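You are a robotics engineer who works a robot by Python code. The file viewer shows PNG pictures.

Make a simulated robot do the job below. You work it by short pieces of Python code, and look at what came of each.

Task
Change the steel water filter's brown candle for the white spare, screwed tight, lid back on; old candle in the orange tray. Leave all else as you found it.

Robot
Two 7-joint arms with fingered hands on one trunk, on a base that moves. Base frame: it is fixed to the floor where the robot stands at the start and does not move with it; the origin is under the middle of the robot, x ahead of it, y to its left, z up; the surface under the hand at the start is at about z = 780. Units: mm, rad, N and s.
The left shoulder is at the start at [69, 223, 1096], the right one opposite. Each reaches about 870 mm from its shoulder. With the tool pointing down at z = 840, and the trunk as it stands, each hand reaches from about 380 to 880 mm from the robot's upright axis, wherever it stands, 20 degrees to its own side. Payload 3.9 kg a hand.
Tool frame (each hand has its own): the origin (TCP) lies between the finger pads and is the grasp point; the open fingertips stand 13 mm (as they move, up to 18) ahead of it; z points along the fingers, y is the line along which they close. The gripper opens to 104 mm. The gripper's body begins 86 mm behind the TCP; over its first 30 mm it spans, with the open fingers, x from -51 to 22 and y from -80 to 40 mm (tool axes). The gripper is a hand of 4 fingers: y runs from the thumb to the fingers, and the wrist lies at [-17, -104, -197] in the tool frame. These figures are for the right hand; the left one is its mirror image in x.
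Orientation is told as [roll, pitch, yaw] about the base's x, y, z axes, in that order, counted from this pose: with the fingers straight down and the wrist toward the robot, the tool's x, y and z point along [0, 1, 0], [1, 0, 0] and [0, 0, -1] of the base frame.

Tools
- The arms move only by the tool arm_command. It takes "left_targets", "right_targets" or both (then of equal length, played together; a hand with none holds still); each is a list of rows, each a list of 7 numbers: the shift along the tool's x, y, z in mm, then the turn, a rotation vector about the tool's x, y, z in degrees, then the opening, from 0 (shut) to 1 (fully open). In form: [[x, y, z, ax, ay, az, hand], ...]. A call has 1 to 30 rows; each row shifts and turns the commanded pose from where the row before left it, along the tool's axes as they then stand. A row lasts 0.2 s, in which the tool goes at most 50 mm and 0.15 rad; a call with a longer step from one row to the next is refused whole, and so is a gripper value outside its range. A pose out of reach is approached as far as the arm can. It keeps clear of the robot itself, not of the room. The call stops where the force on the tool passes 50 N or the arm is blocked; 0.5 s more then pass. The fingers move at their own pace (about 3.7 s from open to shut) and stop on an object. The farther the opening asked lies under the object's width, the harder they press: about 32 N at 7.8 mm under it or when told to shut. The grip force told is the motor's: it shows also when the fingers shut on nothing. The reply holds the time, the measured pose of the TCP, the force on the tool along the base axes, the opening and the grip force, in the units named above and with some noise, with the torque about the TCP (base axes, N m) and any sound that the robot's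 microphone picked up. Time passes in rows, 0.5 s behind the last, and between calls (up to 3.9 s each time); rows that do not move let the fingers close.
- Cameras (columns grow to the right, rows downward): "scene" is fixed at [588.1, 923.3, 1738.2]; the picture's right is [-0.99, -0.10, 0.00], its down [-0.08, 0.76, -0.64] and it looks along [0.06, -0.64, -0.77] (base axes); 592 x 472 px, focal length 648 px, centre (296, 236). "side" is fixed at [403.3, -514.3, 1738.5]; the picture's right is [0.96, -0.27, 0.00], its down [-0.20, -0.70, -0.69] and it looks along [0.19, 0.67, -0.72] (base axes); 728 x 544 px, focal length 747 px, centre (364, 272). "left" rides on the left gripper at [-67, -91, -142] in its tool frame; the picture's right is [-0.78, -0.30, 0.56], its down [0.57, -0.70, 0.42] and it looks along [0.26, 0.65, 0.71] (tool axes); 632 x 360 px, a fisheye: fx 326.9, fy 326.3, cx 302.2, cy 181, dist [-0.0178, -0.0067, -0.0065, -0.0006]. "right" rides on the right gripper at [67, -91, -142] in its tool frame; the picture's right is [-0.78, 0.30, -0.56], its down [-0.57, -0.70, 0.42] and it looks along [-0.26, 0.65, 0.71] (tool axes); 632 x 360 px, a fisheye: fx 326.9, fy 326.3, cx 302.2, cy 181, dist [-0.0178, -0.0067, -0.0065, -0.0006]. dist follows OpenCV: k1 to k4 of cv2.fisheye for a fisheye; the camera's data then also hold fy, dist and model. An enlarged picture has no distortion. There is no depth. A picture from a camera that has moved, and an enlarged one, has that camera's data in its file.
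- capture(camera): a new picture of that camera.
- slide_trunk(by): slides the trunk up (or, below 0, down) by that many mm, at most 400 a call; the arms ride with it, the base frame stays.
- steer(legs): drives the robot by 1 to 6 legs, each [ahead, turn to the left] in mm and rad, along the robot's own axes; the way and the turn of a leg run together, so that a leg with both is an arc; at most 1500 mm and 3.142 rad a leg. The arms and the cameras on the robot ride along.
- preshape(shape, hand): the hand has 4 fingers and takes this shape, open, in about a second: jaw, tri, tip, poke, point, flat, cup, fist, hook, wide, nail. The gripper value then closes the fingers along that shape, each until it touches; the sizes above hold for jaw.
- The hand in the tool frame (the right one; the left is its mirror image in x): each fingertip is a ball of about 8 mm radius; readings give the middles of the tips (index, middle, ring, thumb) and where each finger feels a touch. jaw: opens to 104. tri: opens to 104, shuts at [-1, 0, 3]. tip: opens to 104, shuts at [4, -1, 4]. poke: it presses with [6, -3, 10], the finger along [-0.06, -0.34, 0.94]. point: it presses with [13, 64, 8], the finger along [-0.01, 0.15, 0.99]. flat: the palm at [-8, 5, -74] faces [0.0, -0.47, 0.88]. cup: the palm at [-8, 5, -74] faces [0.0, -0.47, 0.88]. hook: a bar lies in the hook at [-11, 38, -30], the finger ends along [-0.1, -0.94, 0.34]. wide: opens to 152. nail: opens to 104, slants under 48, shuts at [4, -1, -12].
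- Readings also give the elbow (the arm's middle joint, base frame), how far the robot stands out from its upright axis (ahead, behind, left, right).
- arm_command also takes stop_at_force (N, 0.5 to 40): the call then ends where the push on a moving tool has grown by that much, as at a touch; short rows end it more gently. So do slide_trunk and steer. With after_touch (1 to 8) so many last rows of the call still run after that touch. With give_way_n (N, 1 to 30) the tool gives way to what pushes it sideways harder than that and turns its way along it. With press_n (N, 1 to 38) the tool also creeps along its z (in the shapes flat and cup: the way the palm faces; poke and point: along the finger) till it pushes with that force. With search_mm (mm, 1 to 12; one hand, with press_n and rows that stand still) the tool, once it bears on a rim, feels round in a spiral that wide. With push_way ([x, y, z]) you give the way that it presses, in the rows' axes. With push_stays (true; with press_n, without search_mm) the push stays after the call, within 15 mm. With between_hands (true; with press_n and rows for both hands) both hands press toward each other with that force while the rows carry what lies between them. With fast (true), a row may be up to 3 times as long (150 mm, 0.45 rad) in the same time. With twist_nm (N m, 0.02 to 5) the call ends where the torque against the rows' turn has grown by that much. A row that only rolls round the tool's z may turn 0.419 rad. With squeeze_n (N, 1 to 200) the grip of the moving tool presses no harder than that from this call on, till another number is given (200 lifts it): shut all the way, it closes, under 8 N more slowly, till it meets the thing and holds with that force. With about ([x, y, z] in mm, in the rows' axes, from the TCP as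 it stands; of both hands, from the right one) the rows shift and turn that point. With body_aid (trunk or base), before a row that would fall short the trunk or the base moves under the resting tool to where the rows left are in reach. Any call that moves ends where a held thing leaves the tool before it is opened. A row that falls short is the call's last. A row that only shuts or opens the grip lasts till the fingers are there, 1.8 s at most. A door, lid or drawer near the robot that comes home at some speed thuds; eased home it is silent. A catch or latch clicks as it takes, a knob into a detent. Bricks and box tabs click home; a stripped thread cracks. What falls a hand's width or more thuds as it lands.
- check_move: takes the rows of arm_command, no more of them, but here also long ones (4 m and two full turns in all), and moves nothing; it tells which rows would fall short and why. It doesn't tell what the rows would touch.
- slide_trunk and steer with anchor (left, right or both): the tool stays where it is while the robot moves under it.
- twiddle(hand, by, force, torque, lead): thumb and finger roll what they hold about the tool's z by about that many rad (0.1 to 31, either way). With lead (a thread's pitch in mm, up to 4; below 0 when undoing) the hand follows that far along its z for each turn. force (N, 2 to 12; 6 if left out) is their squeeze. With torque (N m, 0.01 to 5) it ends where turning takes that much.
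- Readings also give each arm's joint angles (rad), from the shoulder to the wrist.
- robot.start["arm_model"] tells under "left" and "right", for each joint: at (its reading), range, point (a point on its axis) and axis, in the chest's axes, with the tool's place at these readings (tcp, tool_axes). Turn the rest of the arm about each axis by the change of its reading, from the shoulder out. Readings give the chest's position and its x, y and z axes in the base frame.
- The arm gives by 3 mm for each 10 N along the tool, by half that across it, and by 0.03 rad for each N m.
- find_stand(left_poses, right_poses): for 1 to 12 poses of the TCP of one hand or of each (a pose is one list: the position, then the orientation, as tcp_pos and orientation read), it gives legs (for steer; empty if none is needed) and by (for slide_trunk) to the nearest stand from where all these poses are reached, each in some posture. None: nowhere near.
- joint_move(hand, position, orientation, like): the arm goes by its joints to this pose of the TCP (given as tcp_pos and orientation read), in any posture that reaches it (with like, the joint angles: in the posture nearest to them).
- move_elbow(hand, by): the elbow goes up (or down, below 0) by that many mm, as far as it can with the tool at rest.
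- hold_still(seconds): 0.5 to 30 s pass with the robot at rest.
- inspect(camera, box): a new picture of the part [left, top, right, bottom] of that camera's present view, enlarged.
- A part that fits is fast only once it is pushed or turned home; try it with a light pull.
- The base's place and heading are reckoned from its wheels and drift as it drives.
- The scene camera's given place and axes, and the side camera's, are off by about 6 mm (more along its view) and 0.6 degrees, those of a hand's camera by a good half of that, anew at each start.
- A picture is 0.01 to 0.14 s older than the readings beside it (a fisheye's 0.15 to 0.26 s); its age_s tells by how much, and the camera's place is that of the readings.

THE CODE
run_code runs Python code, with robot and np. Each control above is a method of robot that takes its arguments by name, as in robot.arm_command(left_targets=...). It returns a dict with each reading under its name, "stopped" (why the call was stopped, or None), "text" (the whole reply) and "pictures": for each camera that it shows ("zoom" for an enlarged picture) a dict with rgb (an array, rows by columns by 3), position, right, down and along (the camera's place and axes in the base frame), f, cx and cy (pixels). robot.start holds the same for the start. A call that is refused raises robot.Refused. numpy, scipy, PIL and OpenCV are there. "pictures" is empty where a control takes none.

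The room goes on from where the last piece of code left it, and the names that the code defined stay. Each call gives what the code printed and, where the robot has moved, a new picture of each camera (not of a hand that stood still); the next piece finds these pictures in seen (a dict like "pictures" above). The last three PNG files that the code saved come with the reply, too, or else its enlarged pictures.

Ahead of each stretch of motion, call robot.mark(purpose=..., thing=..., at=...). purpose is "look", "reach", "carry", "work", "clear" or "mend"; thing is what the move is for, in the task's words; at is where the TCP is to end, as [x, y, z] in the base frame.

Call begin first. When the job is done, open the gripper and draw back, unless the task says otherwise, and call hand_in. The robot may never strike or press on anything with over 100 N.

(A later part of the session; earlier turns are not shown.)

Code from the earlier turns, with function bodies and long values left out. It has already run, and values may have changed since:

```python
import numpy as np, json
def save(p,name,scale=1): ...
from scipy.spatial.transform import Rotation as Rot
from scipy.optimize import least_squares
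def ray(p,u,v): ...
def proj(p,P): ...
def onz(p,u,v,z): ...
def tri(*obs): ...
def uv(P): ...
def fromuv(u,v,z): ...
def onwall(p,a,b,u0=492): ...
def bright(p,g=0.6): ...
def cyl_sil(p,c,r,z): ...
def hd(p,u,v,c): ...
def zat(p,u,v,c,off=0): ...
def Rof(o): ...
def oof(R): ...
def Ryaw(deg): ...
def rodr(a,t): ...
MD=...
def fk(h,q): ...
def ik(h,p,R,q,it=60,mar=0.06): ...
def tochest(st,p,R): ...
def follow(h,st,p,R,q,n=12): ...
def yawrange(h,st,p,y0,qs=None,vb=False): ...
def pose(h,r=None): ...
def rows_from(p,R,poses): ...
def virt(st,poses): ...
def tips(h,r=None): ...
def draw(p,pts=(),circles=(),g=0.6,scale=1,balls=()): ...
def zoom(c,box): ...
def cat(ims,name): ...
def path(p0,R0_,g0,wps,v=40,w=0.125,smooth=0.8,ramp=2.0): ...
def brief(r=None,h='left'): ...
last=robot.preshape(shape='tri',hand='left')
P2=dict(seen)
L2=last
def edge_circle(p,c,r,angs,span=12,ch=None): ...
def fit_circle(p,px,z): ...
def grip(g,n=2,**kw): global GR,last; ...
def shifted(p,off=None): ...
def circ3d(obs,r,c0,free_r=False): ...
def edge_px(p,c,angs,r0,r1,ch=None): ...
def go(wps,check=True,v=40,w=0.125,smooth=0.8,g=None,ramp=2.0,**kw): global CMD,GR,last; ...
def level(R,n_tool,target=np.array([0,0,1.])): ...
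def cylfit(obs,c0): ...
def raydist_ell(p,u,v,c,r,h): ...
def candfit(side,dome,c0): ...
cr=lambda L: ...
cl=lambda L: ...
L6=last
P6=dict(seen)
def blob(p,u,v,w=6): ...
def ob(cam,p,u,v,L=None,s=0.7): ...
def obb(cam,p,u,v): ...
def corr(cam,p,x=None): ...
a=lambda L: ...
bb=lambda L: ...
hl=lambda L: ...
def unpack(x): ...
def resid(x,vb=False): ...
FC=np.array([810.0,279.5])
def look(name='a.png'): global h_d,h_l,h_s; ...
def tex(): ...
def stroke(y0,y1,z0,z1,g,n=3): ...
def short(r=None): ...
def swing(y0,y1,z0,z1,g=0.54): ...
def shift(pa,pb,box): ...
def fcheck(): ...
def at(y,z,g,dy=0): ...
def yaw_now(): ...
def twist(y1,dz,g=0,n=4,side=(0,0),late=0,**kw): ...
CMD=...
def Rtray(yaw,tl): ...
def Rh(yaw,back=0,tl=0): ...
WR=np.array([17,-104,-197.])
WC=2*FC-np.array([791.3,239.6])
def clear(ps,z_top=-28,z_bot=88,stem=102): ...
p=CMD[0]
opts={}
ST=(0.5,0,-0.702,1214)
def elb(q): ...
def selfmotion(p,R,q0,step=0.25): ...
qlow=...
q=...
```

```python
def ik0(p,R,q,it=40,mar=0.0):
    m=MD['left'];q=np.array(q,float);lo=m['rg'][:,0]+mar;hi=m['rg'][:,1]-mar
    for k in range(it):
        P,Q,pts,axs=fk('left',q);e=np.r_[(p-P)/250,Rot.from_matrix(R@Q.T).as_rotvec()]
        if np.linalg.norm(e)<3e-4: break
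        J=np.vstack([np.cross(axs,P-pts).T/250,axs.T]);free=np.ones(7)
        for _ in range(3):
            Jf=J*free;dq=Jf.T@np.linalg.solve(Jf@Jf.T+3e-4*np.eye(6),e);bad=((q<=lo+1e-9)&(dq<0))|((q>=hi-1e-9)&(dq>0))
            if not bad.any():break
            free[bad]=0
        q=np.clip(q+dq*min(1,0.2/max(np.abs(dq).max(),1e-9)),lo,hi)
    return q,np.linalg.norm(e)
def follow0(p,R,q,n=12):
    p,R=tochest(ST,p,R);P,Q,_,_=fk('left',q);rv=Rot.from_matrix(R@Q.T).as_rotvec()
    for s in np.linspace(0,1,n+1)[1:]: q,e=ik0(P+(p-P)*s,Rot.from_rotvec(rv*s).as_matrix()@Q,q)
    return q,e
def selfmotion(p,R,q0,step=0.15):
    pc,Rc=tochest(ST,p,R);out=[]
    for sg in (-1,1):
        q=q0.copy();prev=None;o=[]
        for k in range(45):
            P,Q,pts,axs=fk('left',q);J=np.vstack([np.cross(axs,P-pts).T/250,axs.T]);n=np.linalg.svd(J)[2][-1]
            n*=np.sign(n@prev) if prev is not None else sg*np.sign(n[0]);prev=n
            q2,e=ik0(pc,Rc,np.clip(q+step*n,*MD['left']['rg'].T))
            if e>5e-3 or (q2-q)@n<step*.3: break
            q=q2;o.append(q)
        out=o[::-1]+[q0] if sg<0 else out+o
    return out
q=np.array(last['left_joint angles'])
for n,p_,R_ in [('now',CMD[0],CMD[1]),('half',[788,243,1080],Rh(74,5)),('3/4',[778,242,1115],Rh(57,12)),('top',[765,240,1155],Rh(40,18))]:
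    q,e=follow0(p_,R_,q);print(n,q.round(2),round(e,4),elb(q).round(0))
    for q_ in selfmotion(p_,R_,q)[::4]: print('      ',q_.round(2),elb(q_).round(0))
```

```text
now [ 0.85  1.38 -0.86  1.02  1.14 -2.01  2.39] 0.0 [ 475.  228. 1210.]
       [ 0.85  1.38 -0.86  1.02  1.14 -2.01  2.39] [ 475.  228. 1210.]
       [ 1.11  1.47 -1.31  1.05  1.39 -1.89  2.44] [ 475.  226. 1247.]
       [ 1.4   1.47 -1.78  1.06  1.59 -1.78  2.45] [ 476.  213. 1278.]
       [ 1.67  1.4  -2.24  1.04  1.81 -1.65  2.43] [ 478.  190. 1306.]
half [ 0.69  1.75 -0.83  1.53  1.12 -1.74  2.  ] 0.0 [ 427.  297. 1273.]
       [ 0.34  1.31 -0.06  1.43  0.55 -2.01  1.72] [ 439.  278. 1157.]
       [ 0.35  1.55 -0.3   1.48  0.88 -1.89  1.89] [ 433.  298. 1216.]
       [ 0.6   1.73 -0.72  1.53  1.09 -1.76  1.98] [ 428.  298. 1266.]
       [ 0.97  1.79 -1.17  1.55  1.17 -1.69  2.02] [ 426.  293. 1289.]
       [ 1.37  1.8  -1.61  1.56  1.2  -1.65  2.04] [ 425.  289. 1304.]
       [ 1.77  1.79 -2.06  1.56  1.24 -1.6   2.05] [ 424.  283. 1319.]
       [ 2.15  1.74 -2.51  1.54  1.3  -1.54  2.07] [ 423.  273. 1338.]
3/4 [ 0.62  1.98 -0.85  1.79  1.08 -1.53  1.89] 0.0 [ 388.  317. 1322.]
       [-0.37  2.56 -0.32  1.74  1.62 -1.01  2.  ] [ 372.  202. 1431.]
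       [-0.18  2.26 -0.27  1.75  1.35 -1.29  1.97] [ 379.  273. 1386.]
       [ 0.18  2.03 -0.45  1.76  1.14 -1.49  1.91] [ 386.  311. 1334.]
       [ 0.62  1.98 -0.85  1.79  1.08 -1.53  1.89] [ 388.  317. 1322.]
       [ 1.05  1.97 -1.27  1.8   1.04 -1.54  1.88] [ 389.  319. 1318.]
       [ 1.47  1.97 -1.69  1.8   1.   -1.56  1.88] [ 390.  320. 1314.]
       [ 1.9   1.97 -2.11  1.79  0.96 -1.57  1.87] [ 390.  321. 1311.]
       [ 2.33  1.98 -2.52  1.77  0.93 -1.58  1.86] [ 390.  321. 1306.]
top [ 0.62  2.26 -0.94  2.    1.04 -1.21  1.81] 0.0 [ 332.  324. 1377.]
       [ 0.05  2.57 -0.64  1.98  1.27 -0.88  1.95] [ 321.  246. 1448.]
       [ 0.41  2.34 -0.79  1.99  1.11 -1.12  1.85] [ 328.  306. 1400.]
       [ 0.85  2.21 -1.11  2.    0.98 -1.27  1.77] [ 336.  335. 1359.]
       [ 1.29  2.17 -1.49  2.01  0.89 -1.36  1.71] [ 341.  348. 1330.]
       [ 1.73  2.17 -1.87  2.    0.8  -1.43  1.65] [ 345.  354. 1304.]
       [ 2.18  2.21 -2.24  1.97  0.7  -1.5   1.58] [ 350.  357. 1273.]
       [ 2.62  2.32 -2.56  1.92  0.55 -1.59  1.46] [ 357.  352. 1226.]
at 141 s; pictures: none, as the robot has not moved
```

```python
q=np.array(last['left_joint angles'])
pA,RA=np.array([791,242,1065.]),Rh(70,0)
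q,e=follow0(pA,RA,q);print(q.round(2),elb(q).round(0))
sm=selfmotion(pA,RA,q)
for q_ in sm[::3]: print('      ',q_.round(2),elb(q_).round(0))
q=min(sm,key=lambda q_:abs(elb(q_)[2]-1160))
wpT=[([772,240,1157],Rh(35,15),0),([640,290,1160],Rh(22,10,14),0),([595,330,1050],Rh(8,0,36),0),([595,340,905],Rh(-10,0,60),0)]
for p_,R_,_ in wpT+[([595,340,845],Rh(-10,0,60),0),([600,300,1000],Rh(-25,0,35),0),([620,50,1040],Rh(-45,0,10),0),([620,-200,1020],Rh(-50,0,0),0),([628,-390,900],Rh(-50,0,0),0)]:
    q,e=follow0(p_,R_,q);print(p_,q.round(2),round(e,4),elb(q).round(0))
print(clear(path(pA,RA,0,wpT,v=40)))
```

```text
[ 0.59  1.77 -0.75  1.53  1.19 -1.63  1.93] [ 422.  303. 1275.]
       [ 1.96  0.55  2.42  1.29 -2.86 -0.78  1.16] [ 448.  -17. 1347.]
       [ 1.84  0.47  2.26  1.24 -2.57 -0.86  1.01] [ 451.  -33. 1313.]
       [ 1.69  0.39  2.05  1.2  -2.26 -0.98  0.88] [ 455.  -43. 1270.]
       [ 1.52  0.34  1.82  1.17 -1.96 -1.12  0.79] [ 458.  -43. 1224.]
       [ 1.34  0.33  1.57  1.16 -1.68 -1.29  0.75] [ 460.  -30. 1178.]
       [ 1.16  0.35  1.31  1.16 -1.41 -1.45  0.76] [ 461.   -5. 1136.]
       [ 0.98  0.42  1.06  1.17 -1.13 -1.62  0.8 ] [ 460.   30. 1102.]
       [ 0.82  0.52  0.83  1.2  -0.85 -1.76  0.89] [ 458.   74. 1079.]
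       [ 0.68  0.64  0.61  1.23 -0.55 -1.88  1.01] [ 455.  122. 1068.]
       [ 0.55  0.79  0.43  1.28 -0.24 -1.97  1.17] [ 451.  171. 1071.]
       [ 0.44  0.96  0.26  1.34  0.07 -2.01  1.35] [ 445.  218. 1088.]
       [ 0.35  1.13  0.13  1.39  0.36 -1.99  1.52] [ 439.  257. 1117.]
       [ 0.28  1.34 -0.03  1.44  0.67 -1.92  1.69] [ 433.  289. 1162.]
       [ 0.27  1.56 -0.23  1.48  0.94 -1.8   1.83] [ 427.  305. 1215.]
       [ 0.42  1.72 -0.52  1.51  1.13 -1.68  1.91] [ 423.  305. 1258.]
       [ 0.68  1.79 -0.86  1.53  1.21 -1.62  1.94] [ 421.  301. 1280.]
       [ 0.98  1.82 -1.2   1.55  1.24 -1.58  1.95] [ 421.  298. 1293.]
       [ 1.28  1.83 -1.53  1.56  1.26 -1.55  1.96] [ 420.  295. 1303.]
       [ 1.58  1.82 -1.86  1.55  1.27 -1.52  1.97] [ 420.  292. 1311.]
       [ 1.88  1.81 -2.19  1.55  1.3  -1.49  1.98] [ 420.  287. 1321.]
       [ 2.17  1.77 -2.53  1.53  1.34 -1.44  1.99] [ 420.  280. 1335.]
[772, 240, 1157] [-0.22  1.37  0.5   1.84  0.56 -1.67  1.24] 0.0 [ 378.  348. 1169.]
[640, 290, 1160] [-0.43  0.84  1.13  2.28  0.79 -1.69  0.81] 0.0 [ 272.  360. 1057.]
[595, 330, 1050] [-0.4   0.5   1.34  2.08  1.26 -1.63  0.39] 0.0 [216. 316. 994.]
[595, 340, 905] [-0.26  0.55  1.31  1.34  1.58 -1.73 -0.14] 0.0 [256. 303. 991.]
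[595, 340, 845] [-0.23  0.57  1.27  1.14  1.54 -1.69 -0.32] 0.0002 [268. 298. 991.]
[600, 300, 1000] [-0.32  0.65  1.22  1.75  1.49 -1.81 -0.09] 0.0 [ 264.  324. 1012.]
[620, 50, 1040] [-0.11  0.78  0.6   2.21  1.16 -1.65  0.13] 0.0 [ 333.  294. 1020.]
[620, -200, 1020] [ 0.47  0.79 -0.26  2.    0.72 -1.51  0.47] 0.0 [ 435.  170. 1048.]
[628, -390, 900] [ 0.83  0.4  -0.65  1.25  0.49 -1.13  0.53] 0.0 [ 424.   14. 1053.]
[[ 307. -186. 1069.  288. -292. 1265.   29.   34.   22.   41.]
 [ 304. -187. 1081.  275. -298. 1273.   29.   32.   31.   54.]
 [ 301. -189. 1098.  257. -304. 1284.   30.   30.   44.   69.]
 [ 298. -190. 1114.  239. -309. 1294.   32.   32.   58.   84.]
 [ 295. -192. 1131.  221. -311. 1304.   36.   40.   72.  101.]
 [ 288. -193. 1145.  199. -309. 1314.   38.   51.   85.  117.]
 [ 269. -194. 1155.  165. -301. 1321.   35.   62.   94.  129.]
 [ 237. -195. 1158.  120. -286. 1325.   25.   78.  101.  140.]
 [ 200. -195. 1158.   71. -267. 1326.   17.   99.  111.  155.]
 [ 167. -194. 1154.   28. -245. 1322.   25.  121.  107.  169.]
 [ 143. -191. 1140.   -3. -219. 1307.   34.  135.   98.  172.]
 [ 127. -187. 1117.  -23. -190. 1282.   42.  145.   83.  168.]
 [ 114. -182. 1091.  -39. -159. 1252.   56.  156.   72.  164.]
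 [ 102. -177. 1064.  -52. -129. 1218.   69.  169.   67.  160.]
 [  95. -174. 1035.  -59. -101. 1180.   79.  178.   63.  157.]
 [  92. -171. 1003.  -61.  -76. 1136.   84.  181.   64.  151.]
 [  91. -169.  971.  -58.  -52. 1088.   88.  182.   64.  148.]
 [  90. -167.  938.  -54.  -29. 1039.   91.  182.   64.  147.]
 [  90. -165.  913.  -49.  -14. 1002.   93.  182.   64.  147.]
 [  89. -165.  905.  -47.   -9.  989.   93.  182.   64.  147.]]
at 141 s; pictures: none, as the robot has not moved
```

```python
TP_=np.array([587,323.])
robot.mark(purpose='carry',thing='old brown candle',at=[*TP_,850])
p=CMD[0]
go([(p+[-1,0,20],Ryaw(107),0),(pA,RA,0)],v=15,w=0.11,stop_at_force=9);short();print(last['left_elbow'],last['left_joint angles'])
if not last['stopped']:
    last=robot.move_elbow(hand='left',by=float(1165-last['left_elbow'][2]));short();print(last['left_elbow'],last['left_joint angles'])
    CMD=pose('left')
    wpT=[([772,240,1160],Rh(35,15),0),([640,285,1163],Rh(22,10,14),0),([592,320,1050],Rh(8,0,36),0),([*TP_,900],Rh(-12,0,60),0)]
    go(wpT,v=36);brief()
i2_s=zoom('scene',[150,150,270,260]);tr_s=zoom('scene',[250,210,430,390]);tr_d=zoom('side',[260,190,430,370])
cat([draw(i2_s,g=.45),draw(tr_s),draw(tr_d)],'a.png')
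```

```text
143.7 [791.0, 242.9, 1063.6] [-0.2 -0.3 69.7] F [-0.3, -0.8, -2.2] None T [0.0, 0.01, -0.01] w 35.4 29.8 None []
[421.9, 304.4, 1276.8] [0.562, 1.772, -0.726, 1.531, 1.183, -1.627, 1.93]
145.1 [791.2, 242.8, 1063.6] [-0.3 -0.2 69.8] F [1.0, -0.1, -2.7] None T [0.02, 0.04, 0.05] w 35.4 30.0 None []
[429.6, 295.1, 1166.4] [0.258, 1.361, -0.037, 1.449, 0.693, -1.902, 1.712]
t: 149.5
left_tcp_pos: [585.3, 322.1, 901.7]
left_orientation: [-1.046, 0.006, -0.21]
left_ft_force: [0.6, 0.2, -1.4]
left_torque: [0.04, -0.02, 0.0]
left_width: 35.4
left_finger_force: 29.7
left_shape: tri
left_fingertips: [[-8.5, 29.0, 4.1], [11.0, 28.0, 4.0], [30.5, -5.4, -63.2], [-0.2, -30.1, 3.4]]
left_touch: [[-9.1, 24.1, 4.2], [9.6, 23.0, 4.1], -, [-1.2, -24.3, 2.5]]
left_joint angles: [-0.281, 0.511, 1.281, 1.405, 1.599, -1.731, -0.133]
left_elbow: [242.2, 300.2, 983.9]
left joints allow a turn about the tool's z of: [0.698, -2.618]
chest position: [0.6, 0.8, 1215.7]
at 150 s; pictures: scene, left, side, a.png
```

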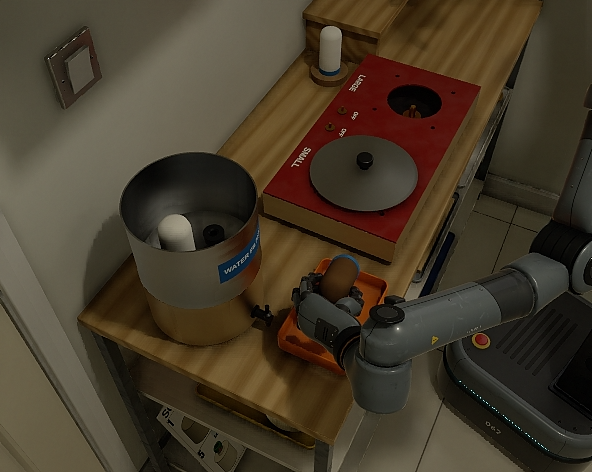

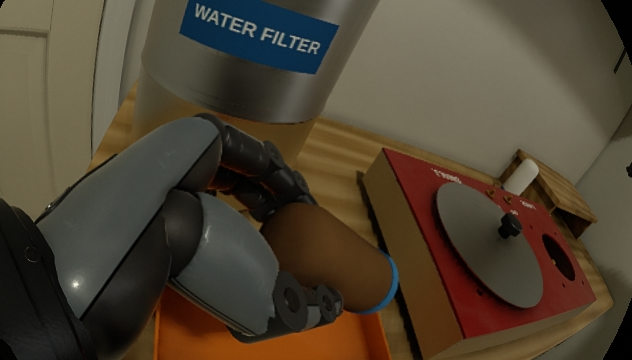

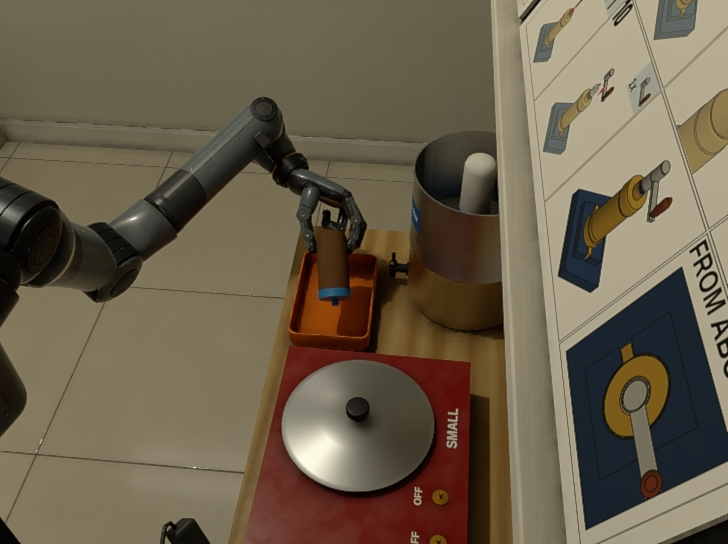

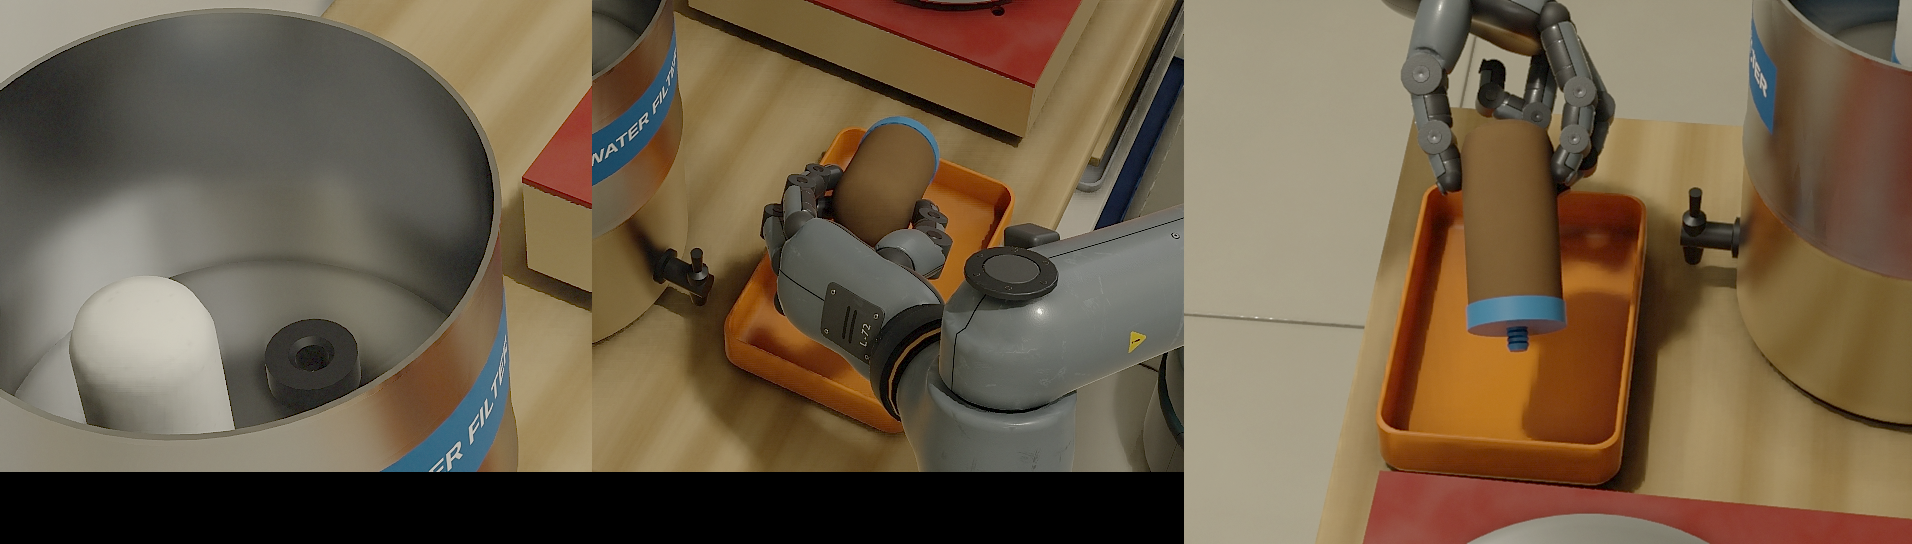

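```python
P9=dict(seen);L9=last
so_s=zoom('scene',[190,215,240,255]);ref_l=zoom('left',[230,170,440,350]);st_d=zoom('side',[290,200,380,320])
robot.mark(purpose='carry',thing='old brown candle',at=[*TP_,848])
go([([*TP_,862],Rh(-12,0,64),0)],v=15,stop_at_force=6);short()
if not last['stopped']:
    go([([*TP_,838],Rh(-12,0,64),0)],v=3,ramp=1,stop_at_force=3);brief()
tr_d=zoom('side',[260,190,430,370])
cat([draw(so_s,g=.4),draw(ref_l,g=.5),draw(st_d)],'a.png');draw(tr_d).save('b.png')
```

```text
151.6 [586.4, 323.9, 864.0] [-63.9   0.1 -12.1] F [-0.3, 0.5, -1.7] None T [0.06, 0.03, 0.02] w 35.4 29.9 None []
STOPPED stopped in row 9 (left hand): the force on the tool changed by as much as was asked; the commanded pose now lies on the row's line, as far along as the tool got
t: 154.6
left_tcp_pos: [585.3, 324.3, 841.1]
left_orientation: [-1.118, 0.002, -0.211]
left_ft_force: [0.7, 0.1, -0.6]
left_torque: [-0.05, 0.02, 0.04]
left_width: 35.9
left_finger_force: 29.8
left_shape: tri
left_fingertips: [[-8.5, 29.0, 4.1], [11.0, 28.0, 4.0], [30.5, -5.4, -63.2], [1.1, -28.7, 3.6]]
left_touch: [[-9.3, 23.2, 3.9], [9.4, 23.5, 3.9], -, [-0.7, -24.0, 3.2]]
left_joint angles: [-0.229, 0.555, 1.251, 1.117, 1.59, -1.721, -0.314]
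left_elbow: [266.6, 298.1, 992.7]
left joints allow a turn about the tool's z of: [0.349, -2.443]
chest position: [0.2, 0.8, 1215.7]
stopped in row 9 (left hand): the force on the tool changed by as much as was asked; the commanded pose now lies on the row's line, as far along as the tool got
at 155 s; pictures: scene, left, side, a.png, b.png
```

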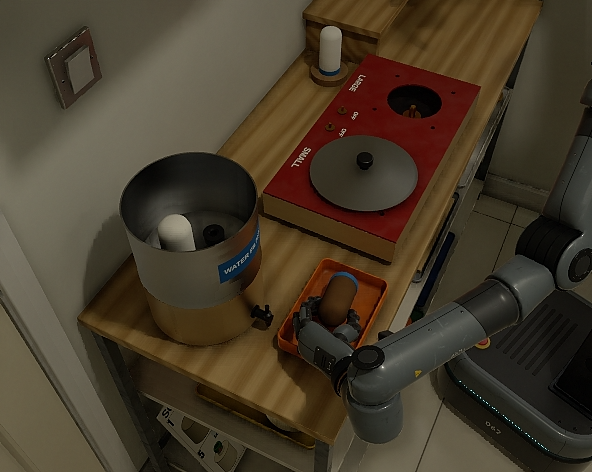

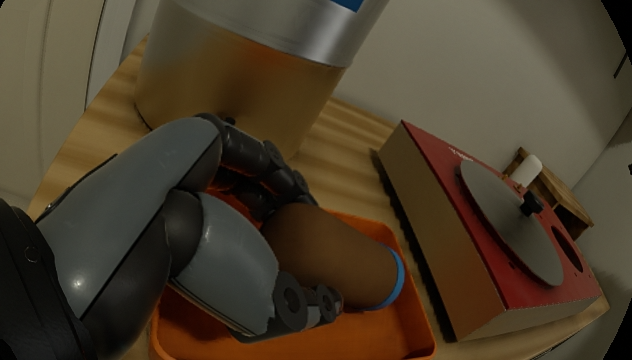

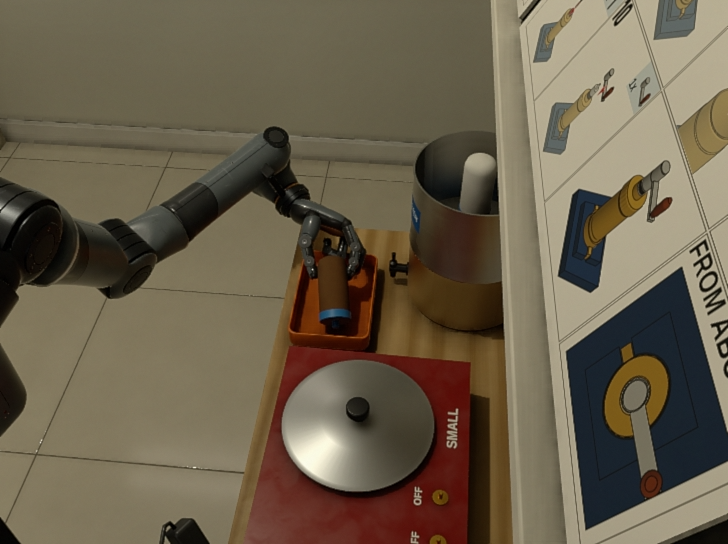

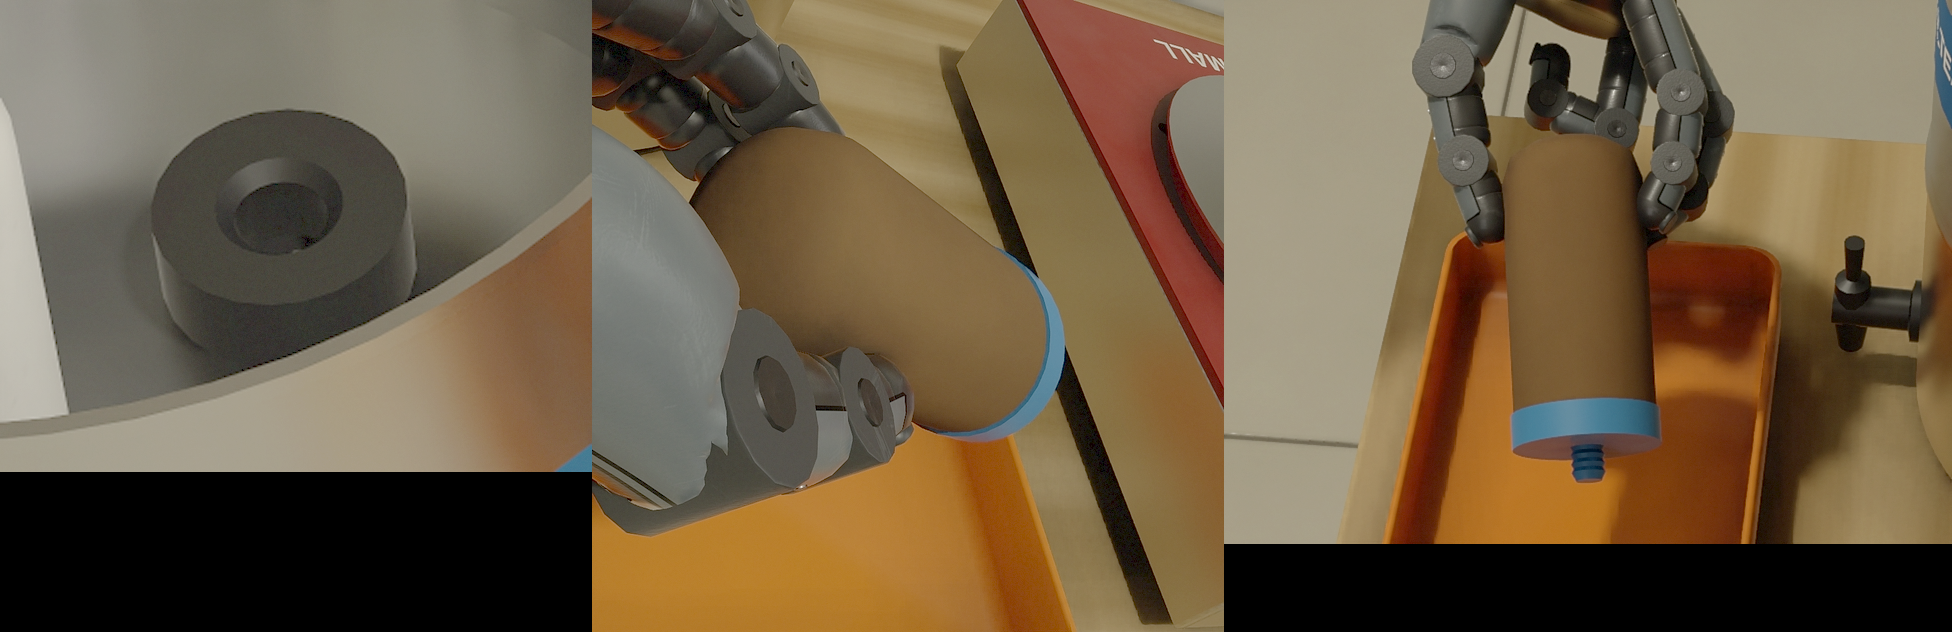

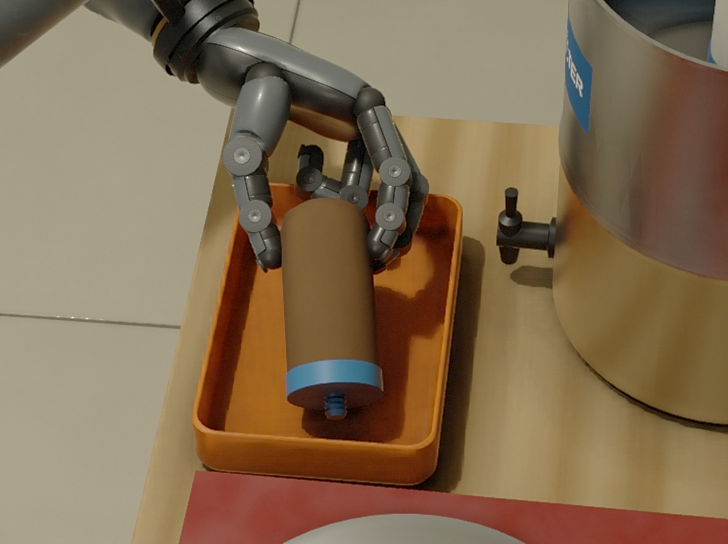

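```python
robot.mark(purpose='clear',thing='old brown candle',at=[588,325,930])
grip(0.62,2);short()
SPc=np.array([627.5,-391.0])
robot.mark(purpose='reach',thing='white spare candle',at=[*SPc,890])
go([([588,325,940],Rh(-14,0,56),0.64),([610,100,1020],Rh(-26,0,18),0.66),([625,-280,1000],Rh(-30),0.66),([*SPc,985],Rh(-30),0.66),([*SPc,942],Rh(-30),0.66)],v=42,smooth=0.7);brief();L10=last
sp_l=zoom('left',[260,180,460,360]);sp_r=zoom('right',[100,20,240,170]);sp_s=zoom('scene',[280,0,390,95])
cat([draw(corr('left',sp_l),g=.5,balls=tips('left')),draw(corr('right',sp_r),balls=tips('left')),draw(corr('scene',sp_s),balls=tips('left'))],'a.png')
```

```text
156.0 [585.3, 324.2, 840.3] [-63.9   0.1 -12.1] F [-0.6, 0.3, 0.5] [0.14, -0.12, -0.24] T [0.02, 0.01, 0.02] w 64.0 0.1 None []
t: 161.1
left_tcp_pos: [629.6, -390.9, 940.5]
left_orientation: [-0.003, 0.002, -0.528]
left_ft_force: [-0.1, -0.2, -0.5]
left_torque: [0.06, 0.04, -0.01]
left_width: 66.9
left_finger_force: 0.0
left_shape: tri
left_fingertips: [[-11.0, 40.5, 3.8], [11.1, 42.2, 4.1], [30.0, -7.0, -54.6], [0.2, -42.6, 2.8]]
left_joint angles: [0.885, 0.347, -0.646, 1.251, 0.304, -1.347, 0.894]
left_elbow: [419.8, -6.9, 1064.0]
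left joints allow a turn about the tool's z of: [1.396, -1.047]
chest position: [0.2, 0.4, 1215.5]
at 161 s; pictures: scene, left, side, a.png
```

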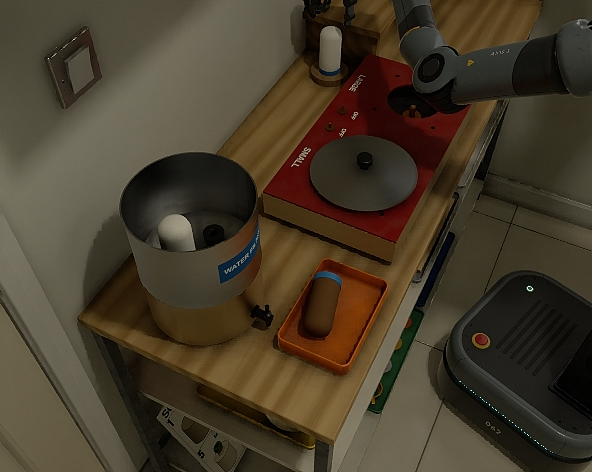

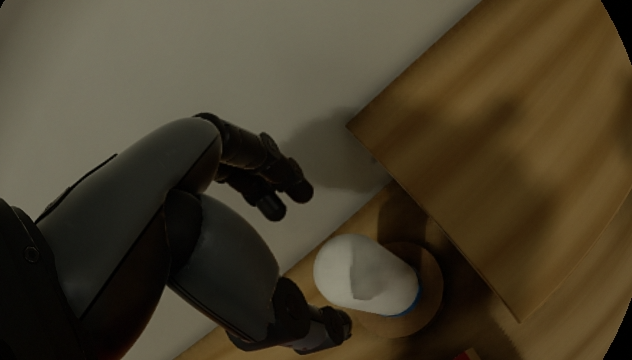

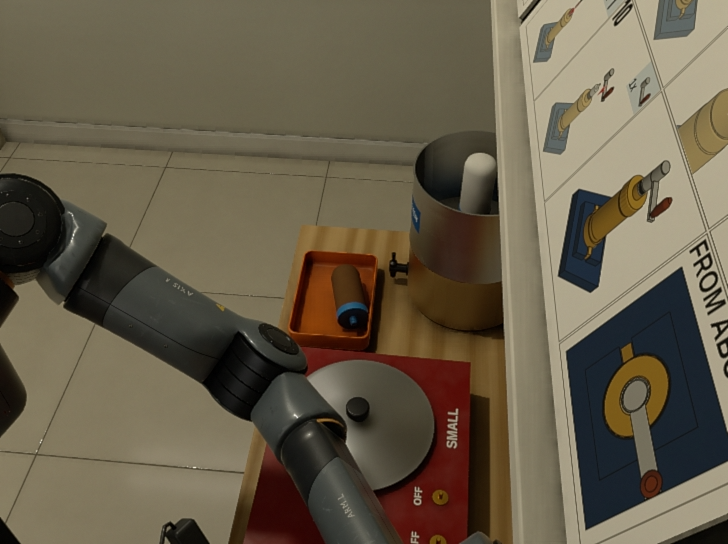

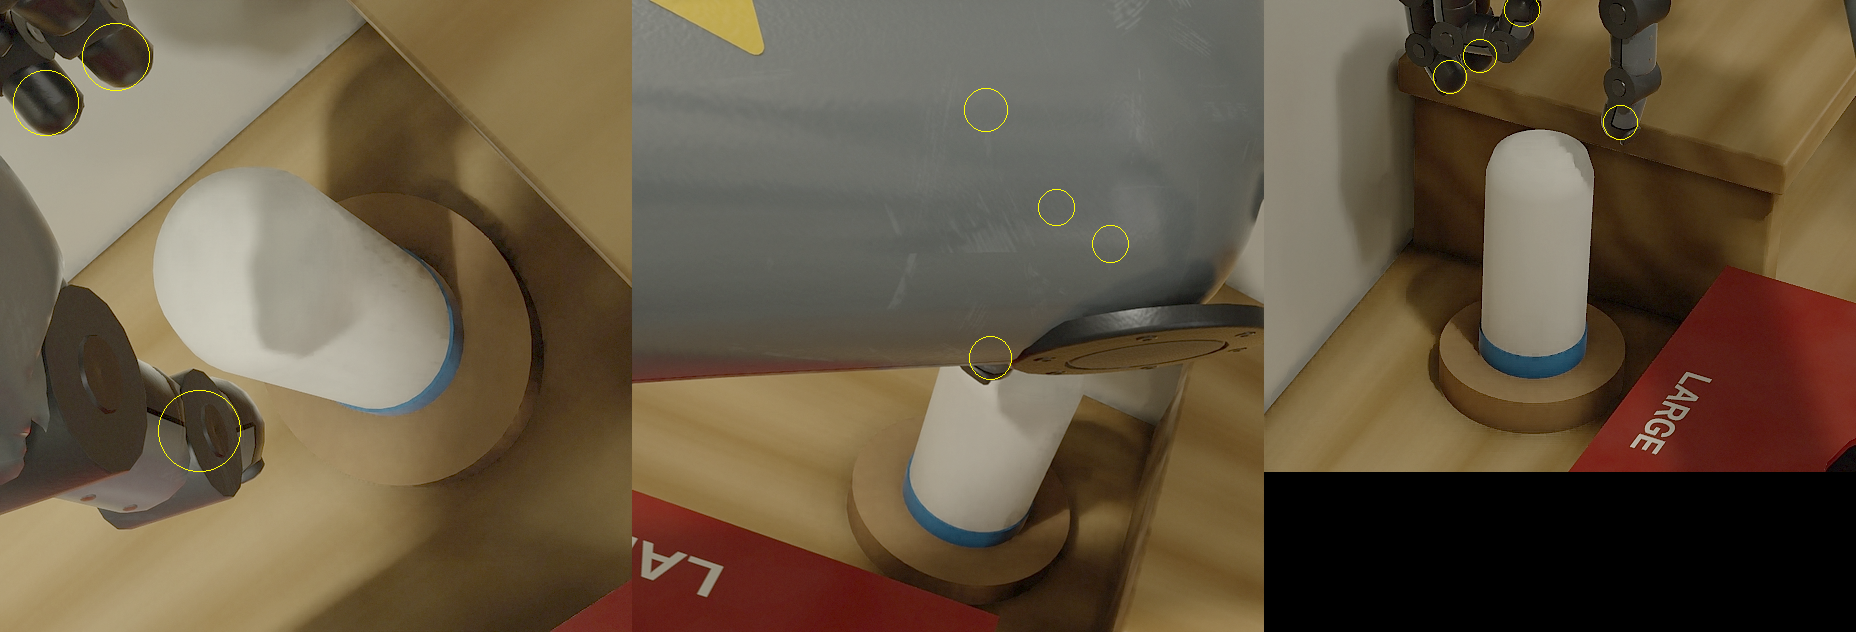

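```python
def totool(p,L):
    P,R=pose('left',L);q=dict(p);q['position']=R.T@(np.array(p['position'])-P)
    for k in ('right','down','along'):q[k]=R.T@np.array(p[k])
    return q
for p_,L_ in ((sp_l,L10),(ref_l,L9),(P6['left'],L6),(P2['left'],L2)):
    q=totool(p_,L_);print(q['position'],q['right'],q['along'])
def fit_cand(obs_side,obs_dome,obs_ct,obs_cb,x0,up=1,tilt=True,shape=None):
    # x: collar-bottom centre, axis tilt; L length, h dome
    def f(x):
        c=x[:3];a=np.array([x[3],x[4],up]) if tilt else np.array([0,0,up*1.]);a=a/np.linalg.norm(a);Lc,h=(x[5],x[6]) if shape is None else shape;out=[]
        for p,u,v in obs_side:
            o,d=ray(p,u,v);n=np.cross(d,a);out.append(abs((o-c)@n)/np.linalg.norm(n)-25)
        for p,u,v in obs_dome:
            o,d=ray(p,u,v);M=np.eye(3)+(25/h-1)*np.outer(a,a);o=M@(o-c-a*(Lc-h));d=M@d;out.append(np.linalg.norm(np.cross(o,d))/np.linalg.norm(d)-25)
        for obs,z,r in ((obs_ct,12,25),(obs_cb,0,26)):
            for p,u,v in obs:
                o,d=ray(p,u,v);cc=c+a*z;X=o+d*((cc-o)@a)/(d@a);out.append(np.linalg.norm(X-cc)-r)
        return out+[(x[5]-116)*.02,(x[6]-18)*.02,x[3]*.01,x[4]*.01]
    s=least_squares(f,[*x0,0,0,116,18],loss='soft_l1',f_scale=.5);return s.x,np.abs(s.fun).max().round(2)
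def O_(p,L,dx=0,s=1): return [(p,(u-dx)/s,v/s) for u,v in L]
q=totool(corr('left',ref_l),L9);q2=totool(corr('side',st_d),L9)
o_side=O_(q,[(880,157),(940,200),(990,238)],592);o_dome=O_(q,[(697,200),(725,158),(770,131),(810,128),(845,137)],592);o_ct=O_(q,[(1015,261),(1040,295),(1049,340),(1037,388),(1005,421),(960,433)],592);o_cb=O_(q,[(1052,295),(1064,340),(1055,390),(1025,425),(980,441)],592)
o2=O_(q2,[(1506,230),(1511,380),(1644,260),(1654,385)],1224);o2d=O_(q2,[(1515,155),(1545,136),(1575,133),(1610,140),(1632,160)],1224);o2t=O_(q2,[(1530,403),(1585,398),(1640,400)],1224);o2b=O_(q2,[(1530,438),(1585,431),(1640,432)],1224)
print('old in tool (left only)',fit_cand(o_side,o_dome,o_ct,o_cb,[0,0,88],-1,shape=(116,18)))
print('old in tool (both)',fit_cand(o_side+o2,o_dome+o2d,o_ct+o2t,o_cb+o2b,[0,0,88],-1))
q=corr('left',sp_l);q2=corr('scene',sp_s)
s_side=O_(q,[(320,190),(360,216),(400,245),(250,381),(295,392),(335,401)]);s_dome=O_(q,[(285,172),(245,166),(200,182),(165,218),(153,270),(165,320),(200,362)]);s_ct=O_(q,[(425,268),(443,298),(449,335),(437,375),(405,403),(365,408)]);s_cb=O_(q,[(455,300),(463,340),(450,382),(420,407),(380,415)])
s2=O_(q2,[(1485,190),(1482,315),(1594,190),(1586,315)],1264);s2d=O_(q2,[(1492,152),(1512,134),(1540,129),(1570,135),(1588,155)],1264);s2t=O_(q2,[(1495,345),(1533,357),(1570,348)],1264);s2b=O_(q2,[(1495,366),(1533,378),(1570,368)],1264)
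print('spare left only',fit_cand(s_side,s_dome,s_ct,s_cb,[628,-391,800],1,False,shape=(116,18)))
print('spare both',fit_cand(s_side+s2,s_dome+s2d,s_ct+s2t,s_cb+s2b,[628,-391,800],1,False))
print('spare both tilt',fit_cand(s_side+s2,s_dome+s2d,s_ct+s2t,s_cb+s2b,[628,-391,800],1,True))
So=corr('scene',so_s)
for z in (916,919,922):print('socket',onz(So,279.5,206.5,z))
```

```text
[ -68.054  -91.426 -142.214] [-0.775 -0.295  0.558] [0.266 0.649 0.713]
[ -67.489  -89.514 -144.818] [-0.776 -0.295  0.557] [0.264 0.65  0.713]
[ -64.357  -90.846 -142.499] [-0.776 -0.296  0.556] [0.265 0.648 0.714]
[ -65.631  -89.145 -142.768] [-0.776 -0.296  0.557] [0.264 0.65  0.713]
old in tool (left only) (array([ -0.571,   2.217,  81.136,  -0.061,  -0.072, 116.   ,  18.   ]), np.float64(0.85))
old in tool (both) (array([ -0.682,   0.955,  82.086,  -0.033,   0.002, 111.189,  19.91 ]), np.float64(2.17))
spare left only (array([ 627.723, -394.488,  792.756,    0.   ,    0.   ,  116.   ,
         18.   ]), np.float64(1.34))
spare both (array([ 627.041, -394.781,  798.565,   -0.   ,   -0.   ,  113.994,
         23.201]), np.float64(2.37))
spare both tilt (array([ 626.525, -395.225,  798.619,    0.013,    0.01 ,  114.509,
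         24.764]), np.float64(2.01))
socket [792.854 236.986 916.   ]
socket [792.14  239.481 919.   ]
socket [791.426 241.975 922.   ]
at 161 s; pictures: none, as the robot has not moved
```

```python
CMD=pose('left');SG=np.array([628.0,-393.3])
robot.mark(purpose='reach',thing='white spare candle',at=[*SG,884])
go([([*SG,915],Rh(-30),0.62),([*SG,884],Rh(-30),0.58)],v=14,stop_at_force=7);short()
a0=zoom('scene',[300,10,365,90])
if not last['stopped']:
    grip(0,4,squeeze_n=30);brief()
L11=last
a1=zoom('scene',[300,10,365,90]);n_l=zoom('left',[230,170,440,350])
cat([draw(a0),draw(a1),draw(n_l,g=.5)],'a.png')
```

```text
163.8 [627.2, -394.8, 884.3] [  0.    0.2 -29.6] F [0.2, 0.2, 0.0] None T [-0.03, 0.02, 0.01] w 60.4 0.0 None []
t: 165.7
left_tcp_pos: [627.3, -394.8, 884.5]
left_orientation: [0.0, 0.004, -0.516]
left_ft_force: [-0.4, 0.5, 0.5]
left_mean force: [0.03, -0.09, -0.05]
left_torque: [0.02, 0.0, 0.04]
left_width: 38.1
left_finger_force: 30.0
left_shape: tri
left_fingertips: [[-8.8, 26.5, 4.2], [10.9, 28.1, 3.9], [29.7, -7.3, -62.3], [1.9, -29.2, 3.4]]
left_touch: [[-7.8, 23.1, 3.9], [10.6, 24.3, 3.9], -, [2.2, -24.8, 3.5]]
left_joint angles: [0.843, 0.304, -0.688, 1.147, 0.251, -1.23, 0.934]
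left_elbow: [408.9, -9.1, 1049.3]
left joints allow a turn about the tool's z of: [1.396, -0.873]
chest position: [0.3, 0.3, 1215.4]
at 166 s; pictures: scene, left, side, a.png
```

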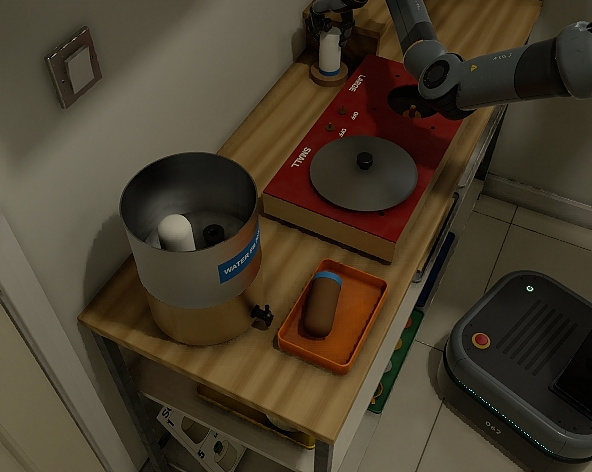

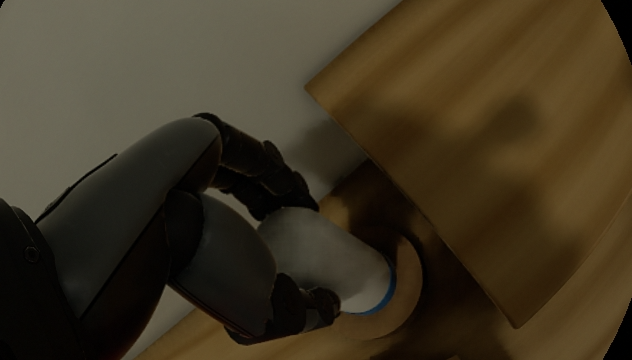

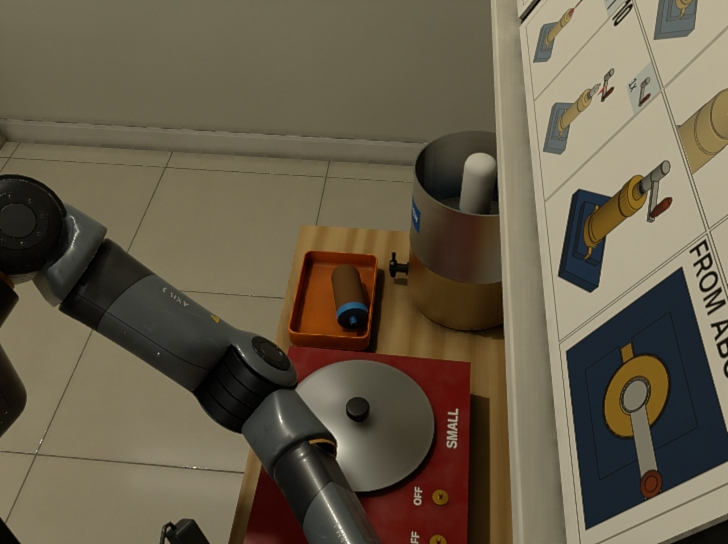

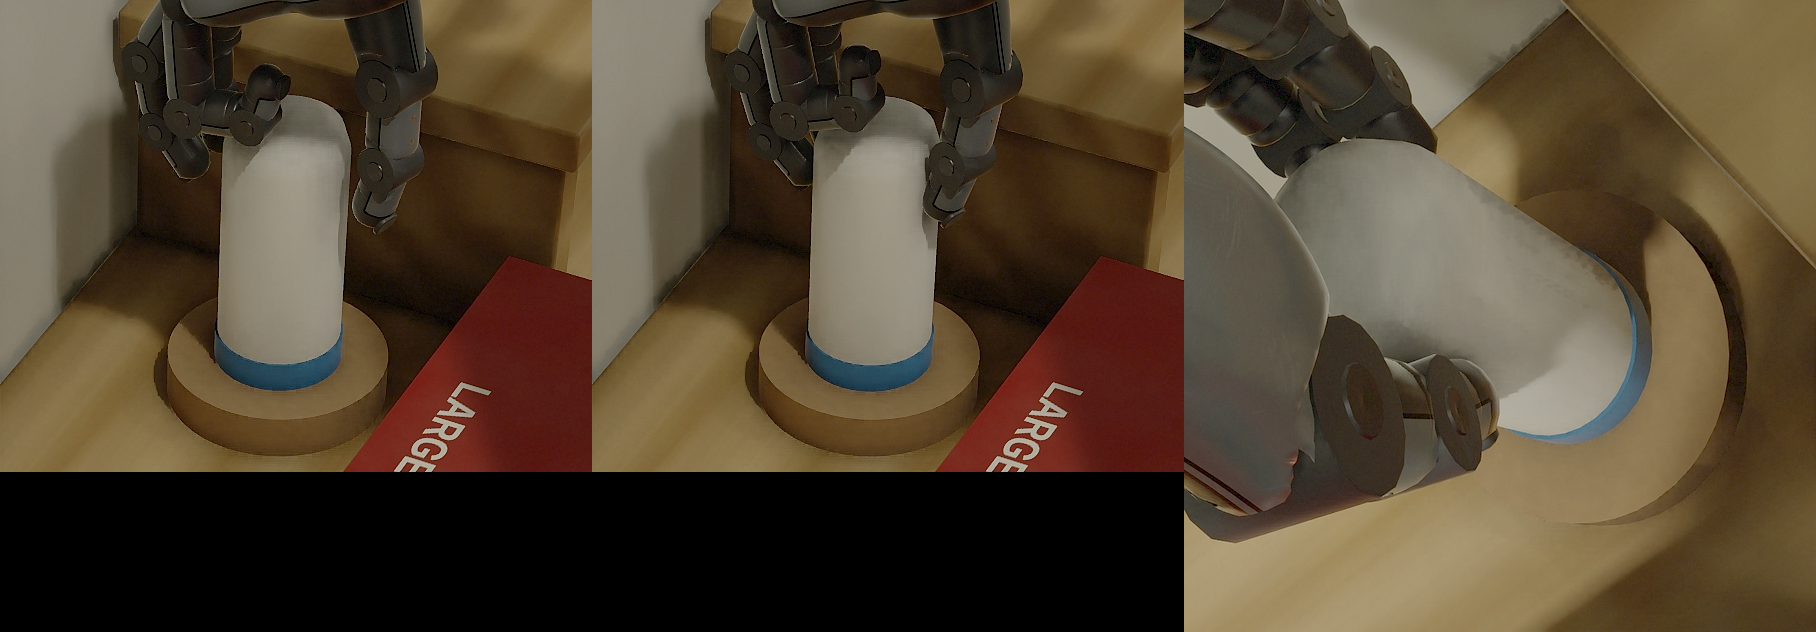

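```python
CMD=pose('left');p=CMD[0];AX=np.array([791.2,239.0]);TO=np.array([0.3,-0.5,0])
wp1=[(p+[0,0,45],CMD[1],0),([615,-330,1010],Rh(-24),0),([630,-20,1140],Rh(5,8),0),([700,135,1166],Rh(22,14),0),([772,238,1160],Rh(36,15),0),([791,241,1070],Rh(70,0),0)]
ps=path(*CMD,0,wp1,v=38,smooth=0.7,ramp=3.5);c=clear(ps);print(len(ps));print(c)
print(robot.check_move(left_targets=rows_from(*CMD,wp1+[at(108,1028,0),at(108,1010,0),at(40,1010,0),at(-30,1010,0)]))['text'].split('\n')[0])
```

```text
30
[[ 384. -839.  890.  284. -807. 1087.  569.  690.  553.  673.]
 [ 383. -837.  905.  283. -806. 1102.  568.  688.  552.  672.]
 [ 380. -832.  929.  280. -801. 1127.  563.  683.  546.  667.]
 [ 371. -817.  960.  270. -789. 1157.  547.  667.  530.  650.]
 [ 359. -797.  988.  256. -772. 1185.  526.  647.  508.  629.]
 [ 347. -773. 1011.  242. -752. 1207.  501.  621.  483.  604.]
 [ 336. -742. 1028.  228. -728. 1223.  470.  590.  452.  574.]
 [ 325. -710. 1042.  214. -703. 1235.  437.  558.  419.  542.]
 [ 314. -678. 1056.  200. -677. 1248.  404.  525.  386.  509.]
 [ 304. -646. 1070.  186. -652. 1260.  371.  492.  353.  477.]
 [ 293. -613. 1085.  173. -627. 1273.  338.  459.  323.  447.]
 [ 282. -581. 1099.  161. -602. 1285.  306.  427.  294.  418.]
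 [ 272. -549. 1113.  149. -577. 1298.  273.  395.  267.  391.]
 [ 261. -516. 1127.  137. -552. 1309.  241.  363.  244.  365.]
 [ 255. -483. 1139.  130. -527. 1319.  208.  331.  219.  340.]
 [ 254. -447. 1146.  129. -501. 1323.  172.  296.  191.  310.]
 [ 256. -411. 1152.  132. -475. 1326.  135.  259.  164.  279.]
 [ 258. -374. 1157.  135. -448. 1328.  100.  224.  143.  249.]
 [ 261. -338. 1162.  140. -422. 1330.   69.  189.  129.  222.]
 [ 266. -302. 1164.  149. -395. 1330.   41.  155.  123.  196.]
 [ 274. -266. 1163.  163. -368. 1328.   23.  121.  119.  170.]
 [ 283. -232. 1161.  179. -342. 1326.   28.   89.  104.  148.]
 [ 290. -205. 1155.  196. -322. 1321.   35.   65.   94.  131.]
 [ 294. -195. 1142.  214. -315. 1313.   37.   49.   83.  113.]
 [ 298. -193. 1125.  233. -312. 1303.   33.   38.   68.   96.]
 [ 301. -191. 1109.  252. -308. 1292.   30.   32.   54.   79.]
 [ 304. -189. 1092.  270. -302. 1282.   28.   32.   40.   64.]
 [ 306. -188. 1080.  283. -296. 1274.   28.   34.   30.   51.]
 [ 307. -187. 1072.  290. -292. 1269.   28.   35.   25.   44.]
 [ 308. -187. 1070.  293. -291. 1267.   28.   35.   23.   41.]]
every row is in reach
at 166 s; pictures: scene, side
```

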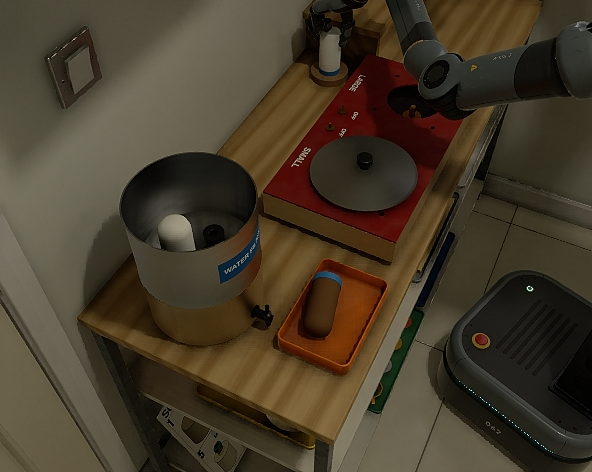

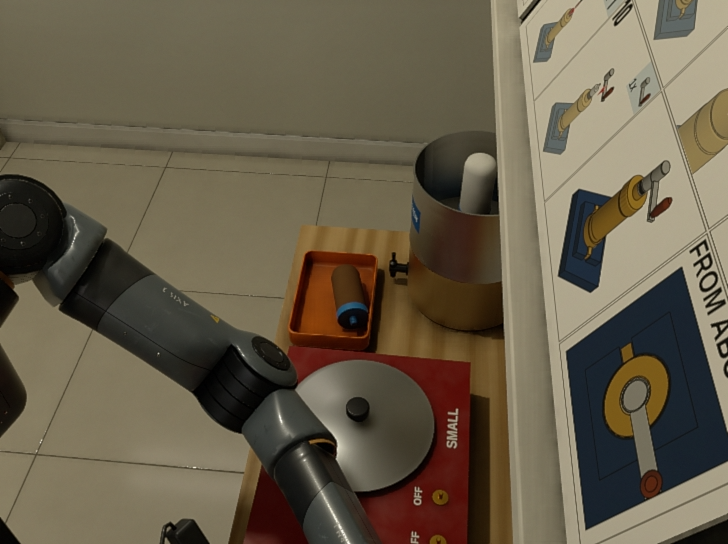

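```python
robot.mark(purpose='carry',thing='white spare candle',at=[*AX,1016])
go([(p+[0,0,26],CMD[1],0)],v=10,ramp=1.5);short()
if not last['stopped']:
    wp1=[([628,-345,1010],Rh(-25),0),([635,-20,1140],Rh(5,8),0),([700,135,1166],Rh(22,14),0),([772,238,1160],Rh(36,15),0),([791,240,1070],Rh(70,0),0)]
    go(wp1,v=36,smooth=0.7);brief();L12=last
    n2_l=zoom('left',[230,170,440,350]);n_s=zoom('scene',[160,120,250,250]);n_d=zoom('side',[420,130,520,230])
    print(shift(n_l,n2_l,(380,330,480,450)))
    cat([draw(n_s,g=.5),draw(n2_l,g=.5),draw(n_d,g=.5)],'a.png')
```

```text
167.1 [626.3, -394.6, 908.8] [  0.2  -0.1 -29.7] F [-0.5, -0.3, -2.4] None T [0.05, 0.0, 0.0] w 37.4 29.9 None []
t: 173.3
left_tcp_pos: [790.4, 240.5, 1071.1]
left_orientation: [-0.001, -0.001, 1.221]
left_ft_force: [-0.1, 0.5, -2.4]
left_torque: [0.01, 0.01, 0.04]
left_width: 36.8
left_finger_force: 29.9
left_shape: tri
left_fingertips: [[-8.8, 26.5, 4.2], [10.9, 28.1, 3.9], [30.1, -4.3, -65.0], [1.2, -30.4, 3.2]]
left_touch: [[-8.6, 22.8, 3.5], [10.1, 24.0, 4.0], -, [1.7, -25.4, 2.8]]
left_joint angles: [0.318, 1.244, 0.045, 1.419, 0.525, -1.976, 1.613]
left_elbow: [436.5, 273.7, 1144.1]
left joints allow a turn about the tool's z of: [2.793, -1.047]
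chest position: [0.9, 0.6, 1214.8]
[-2.69  5.17  0.21]
at 173 s; pictures: scene, left, side, a.png
```

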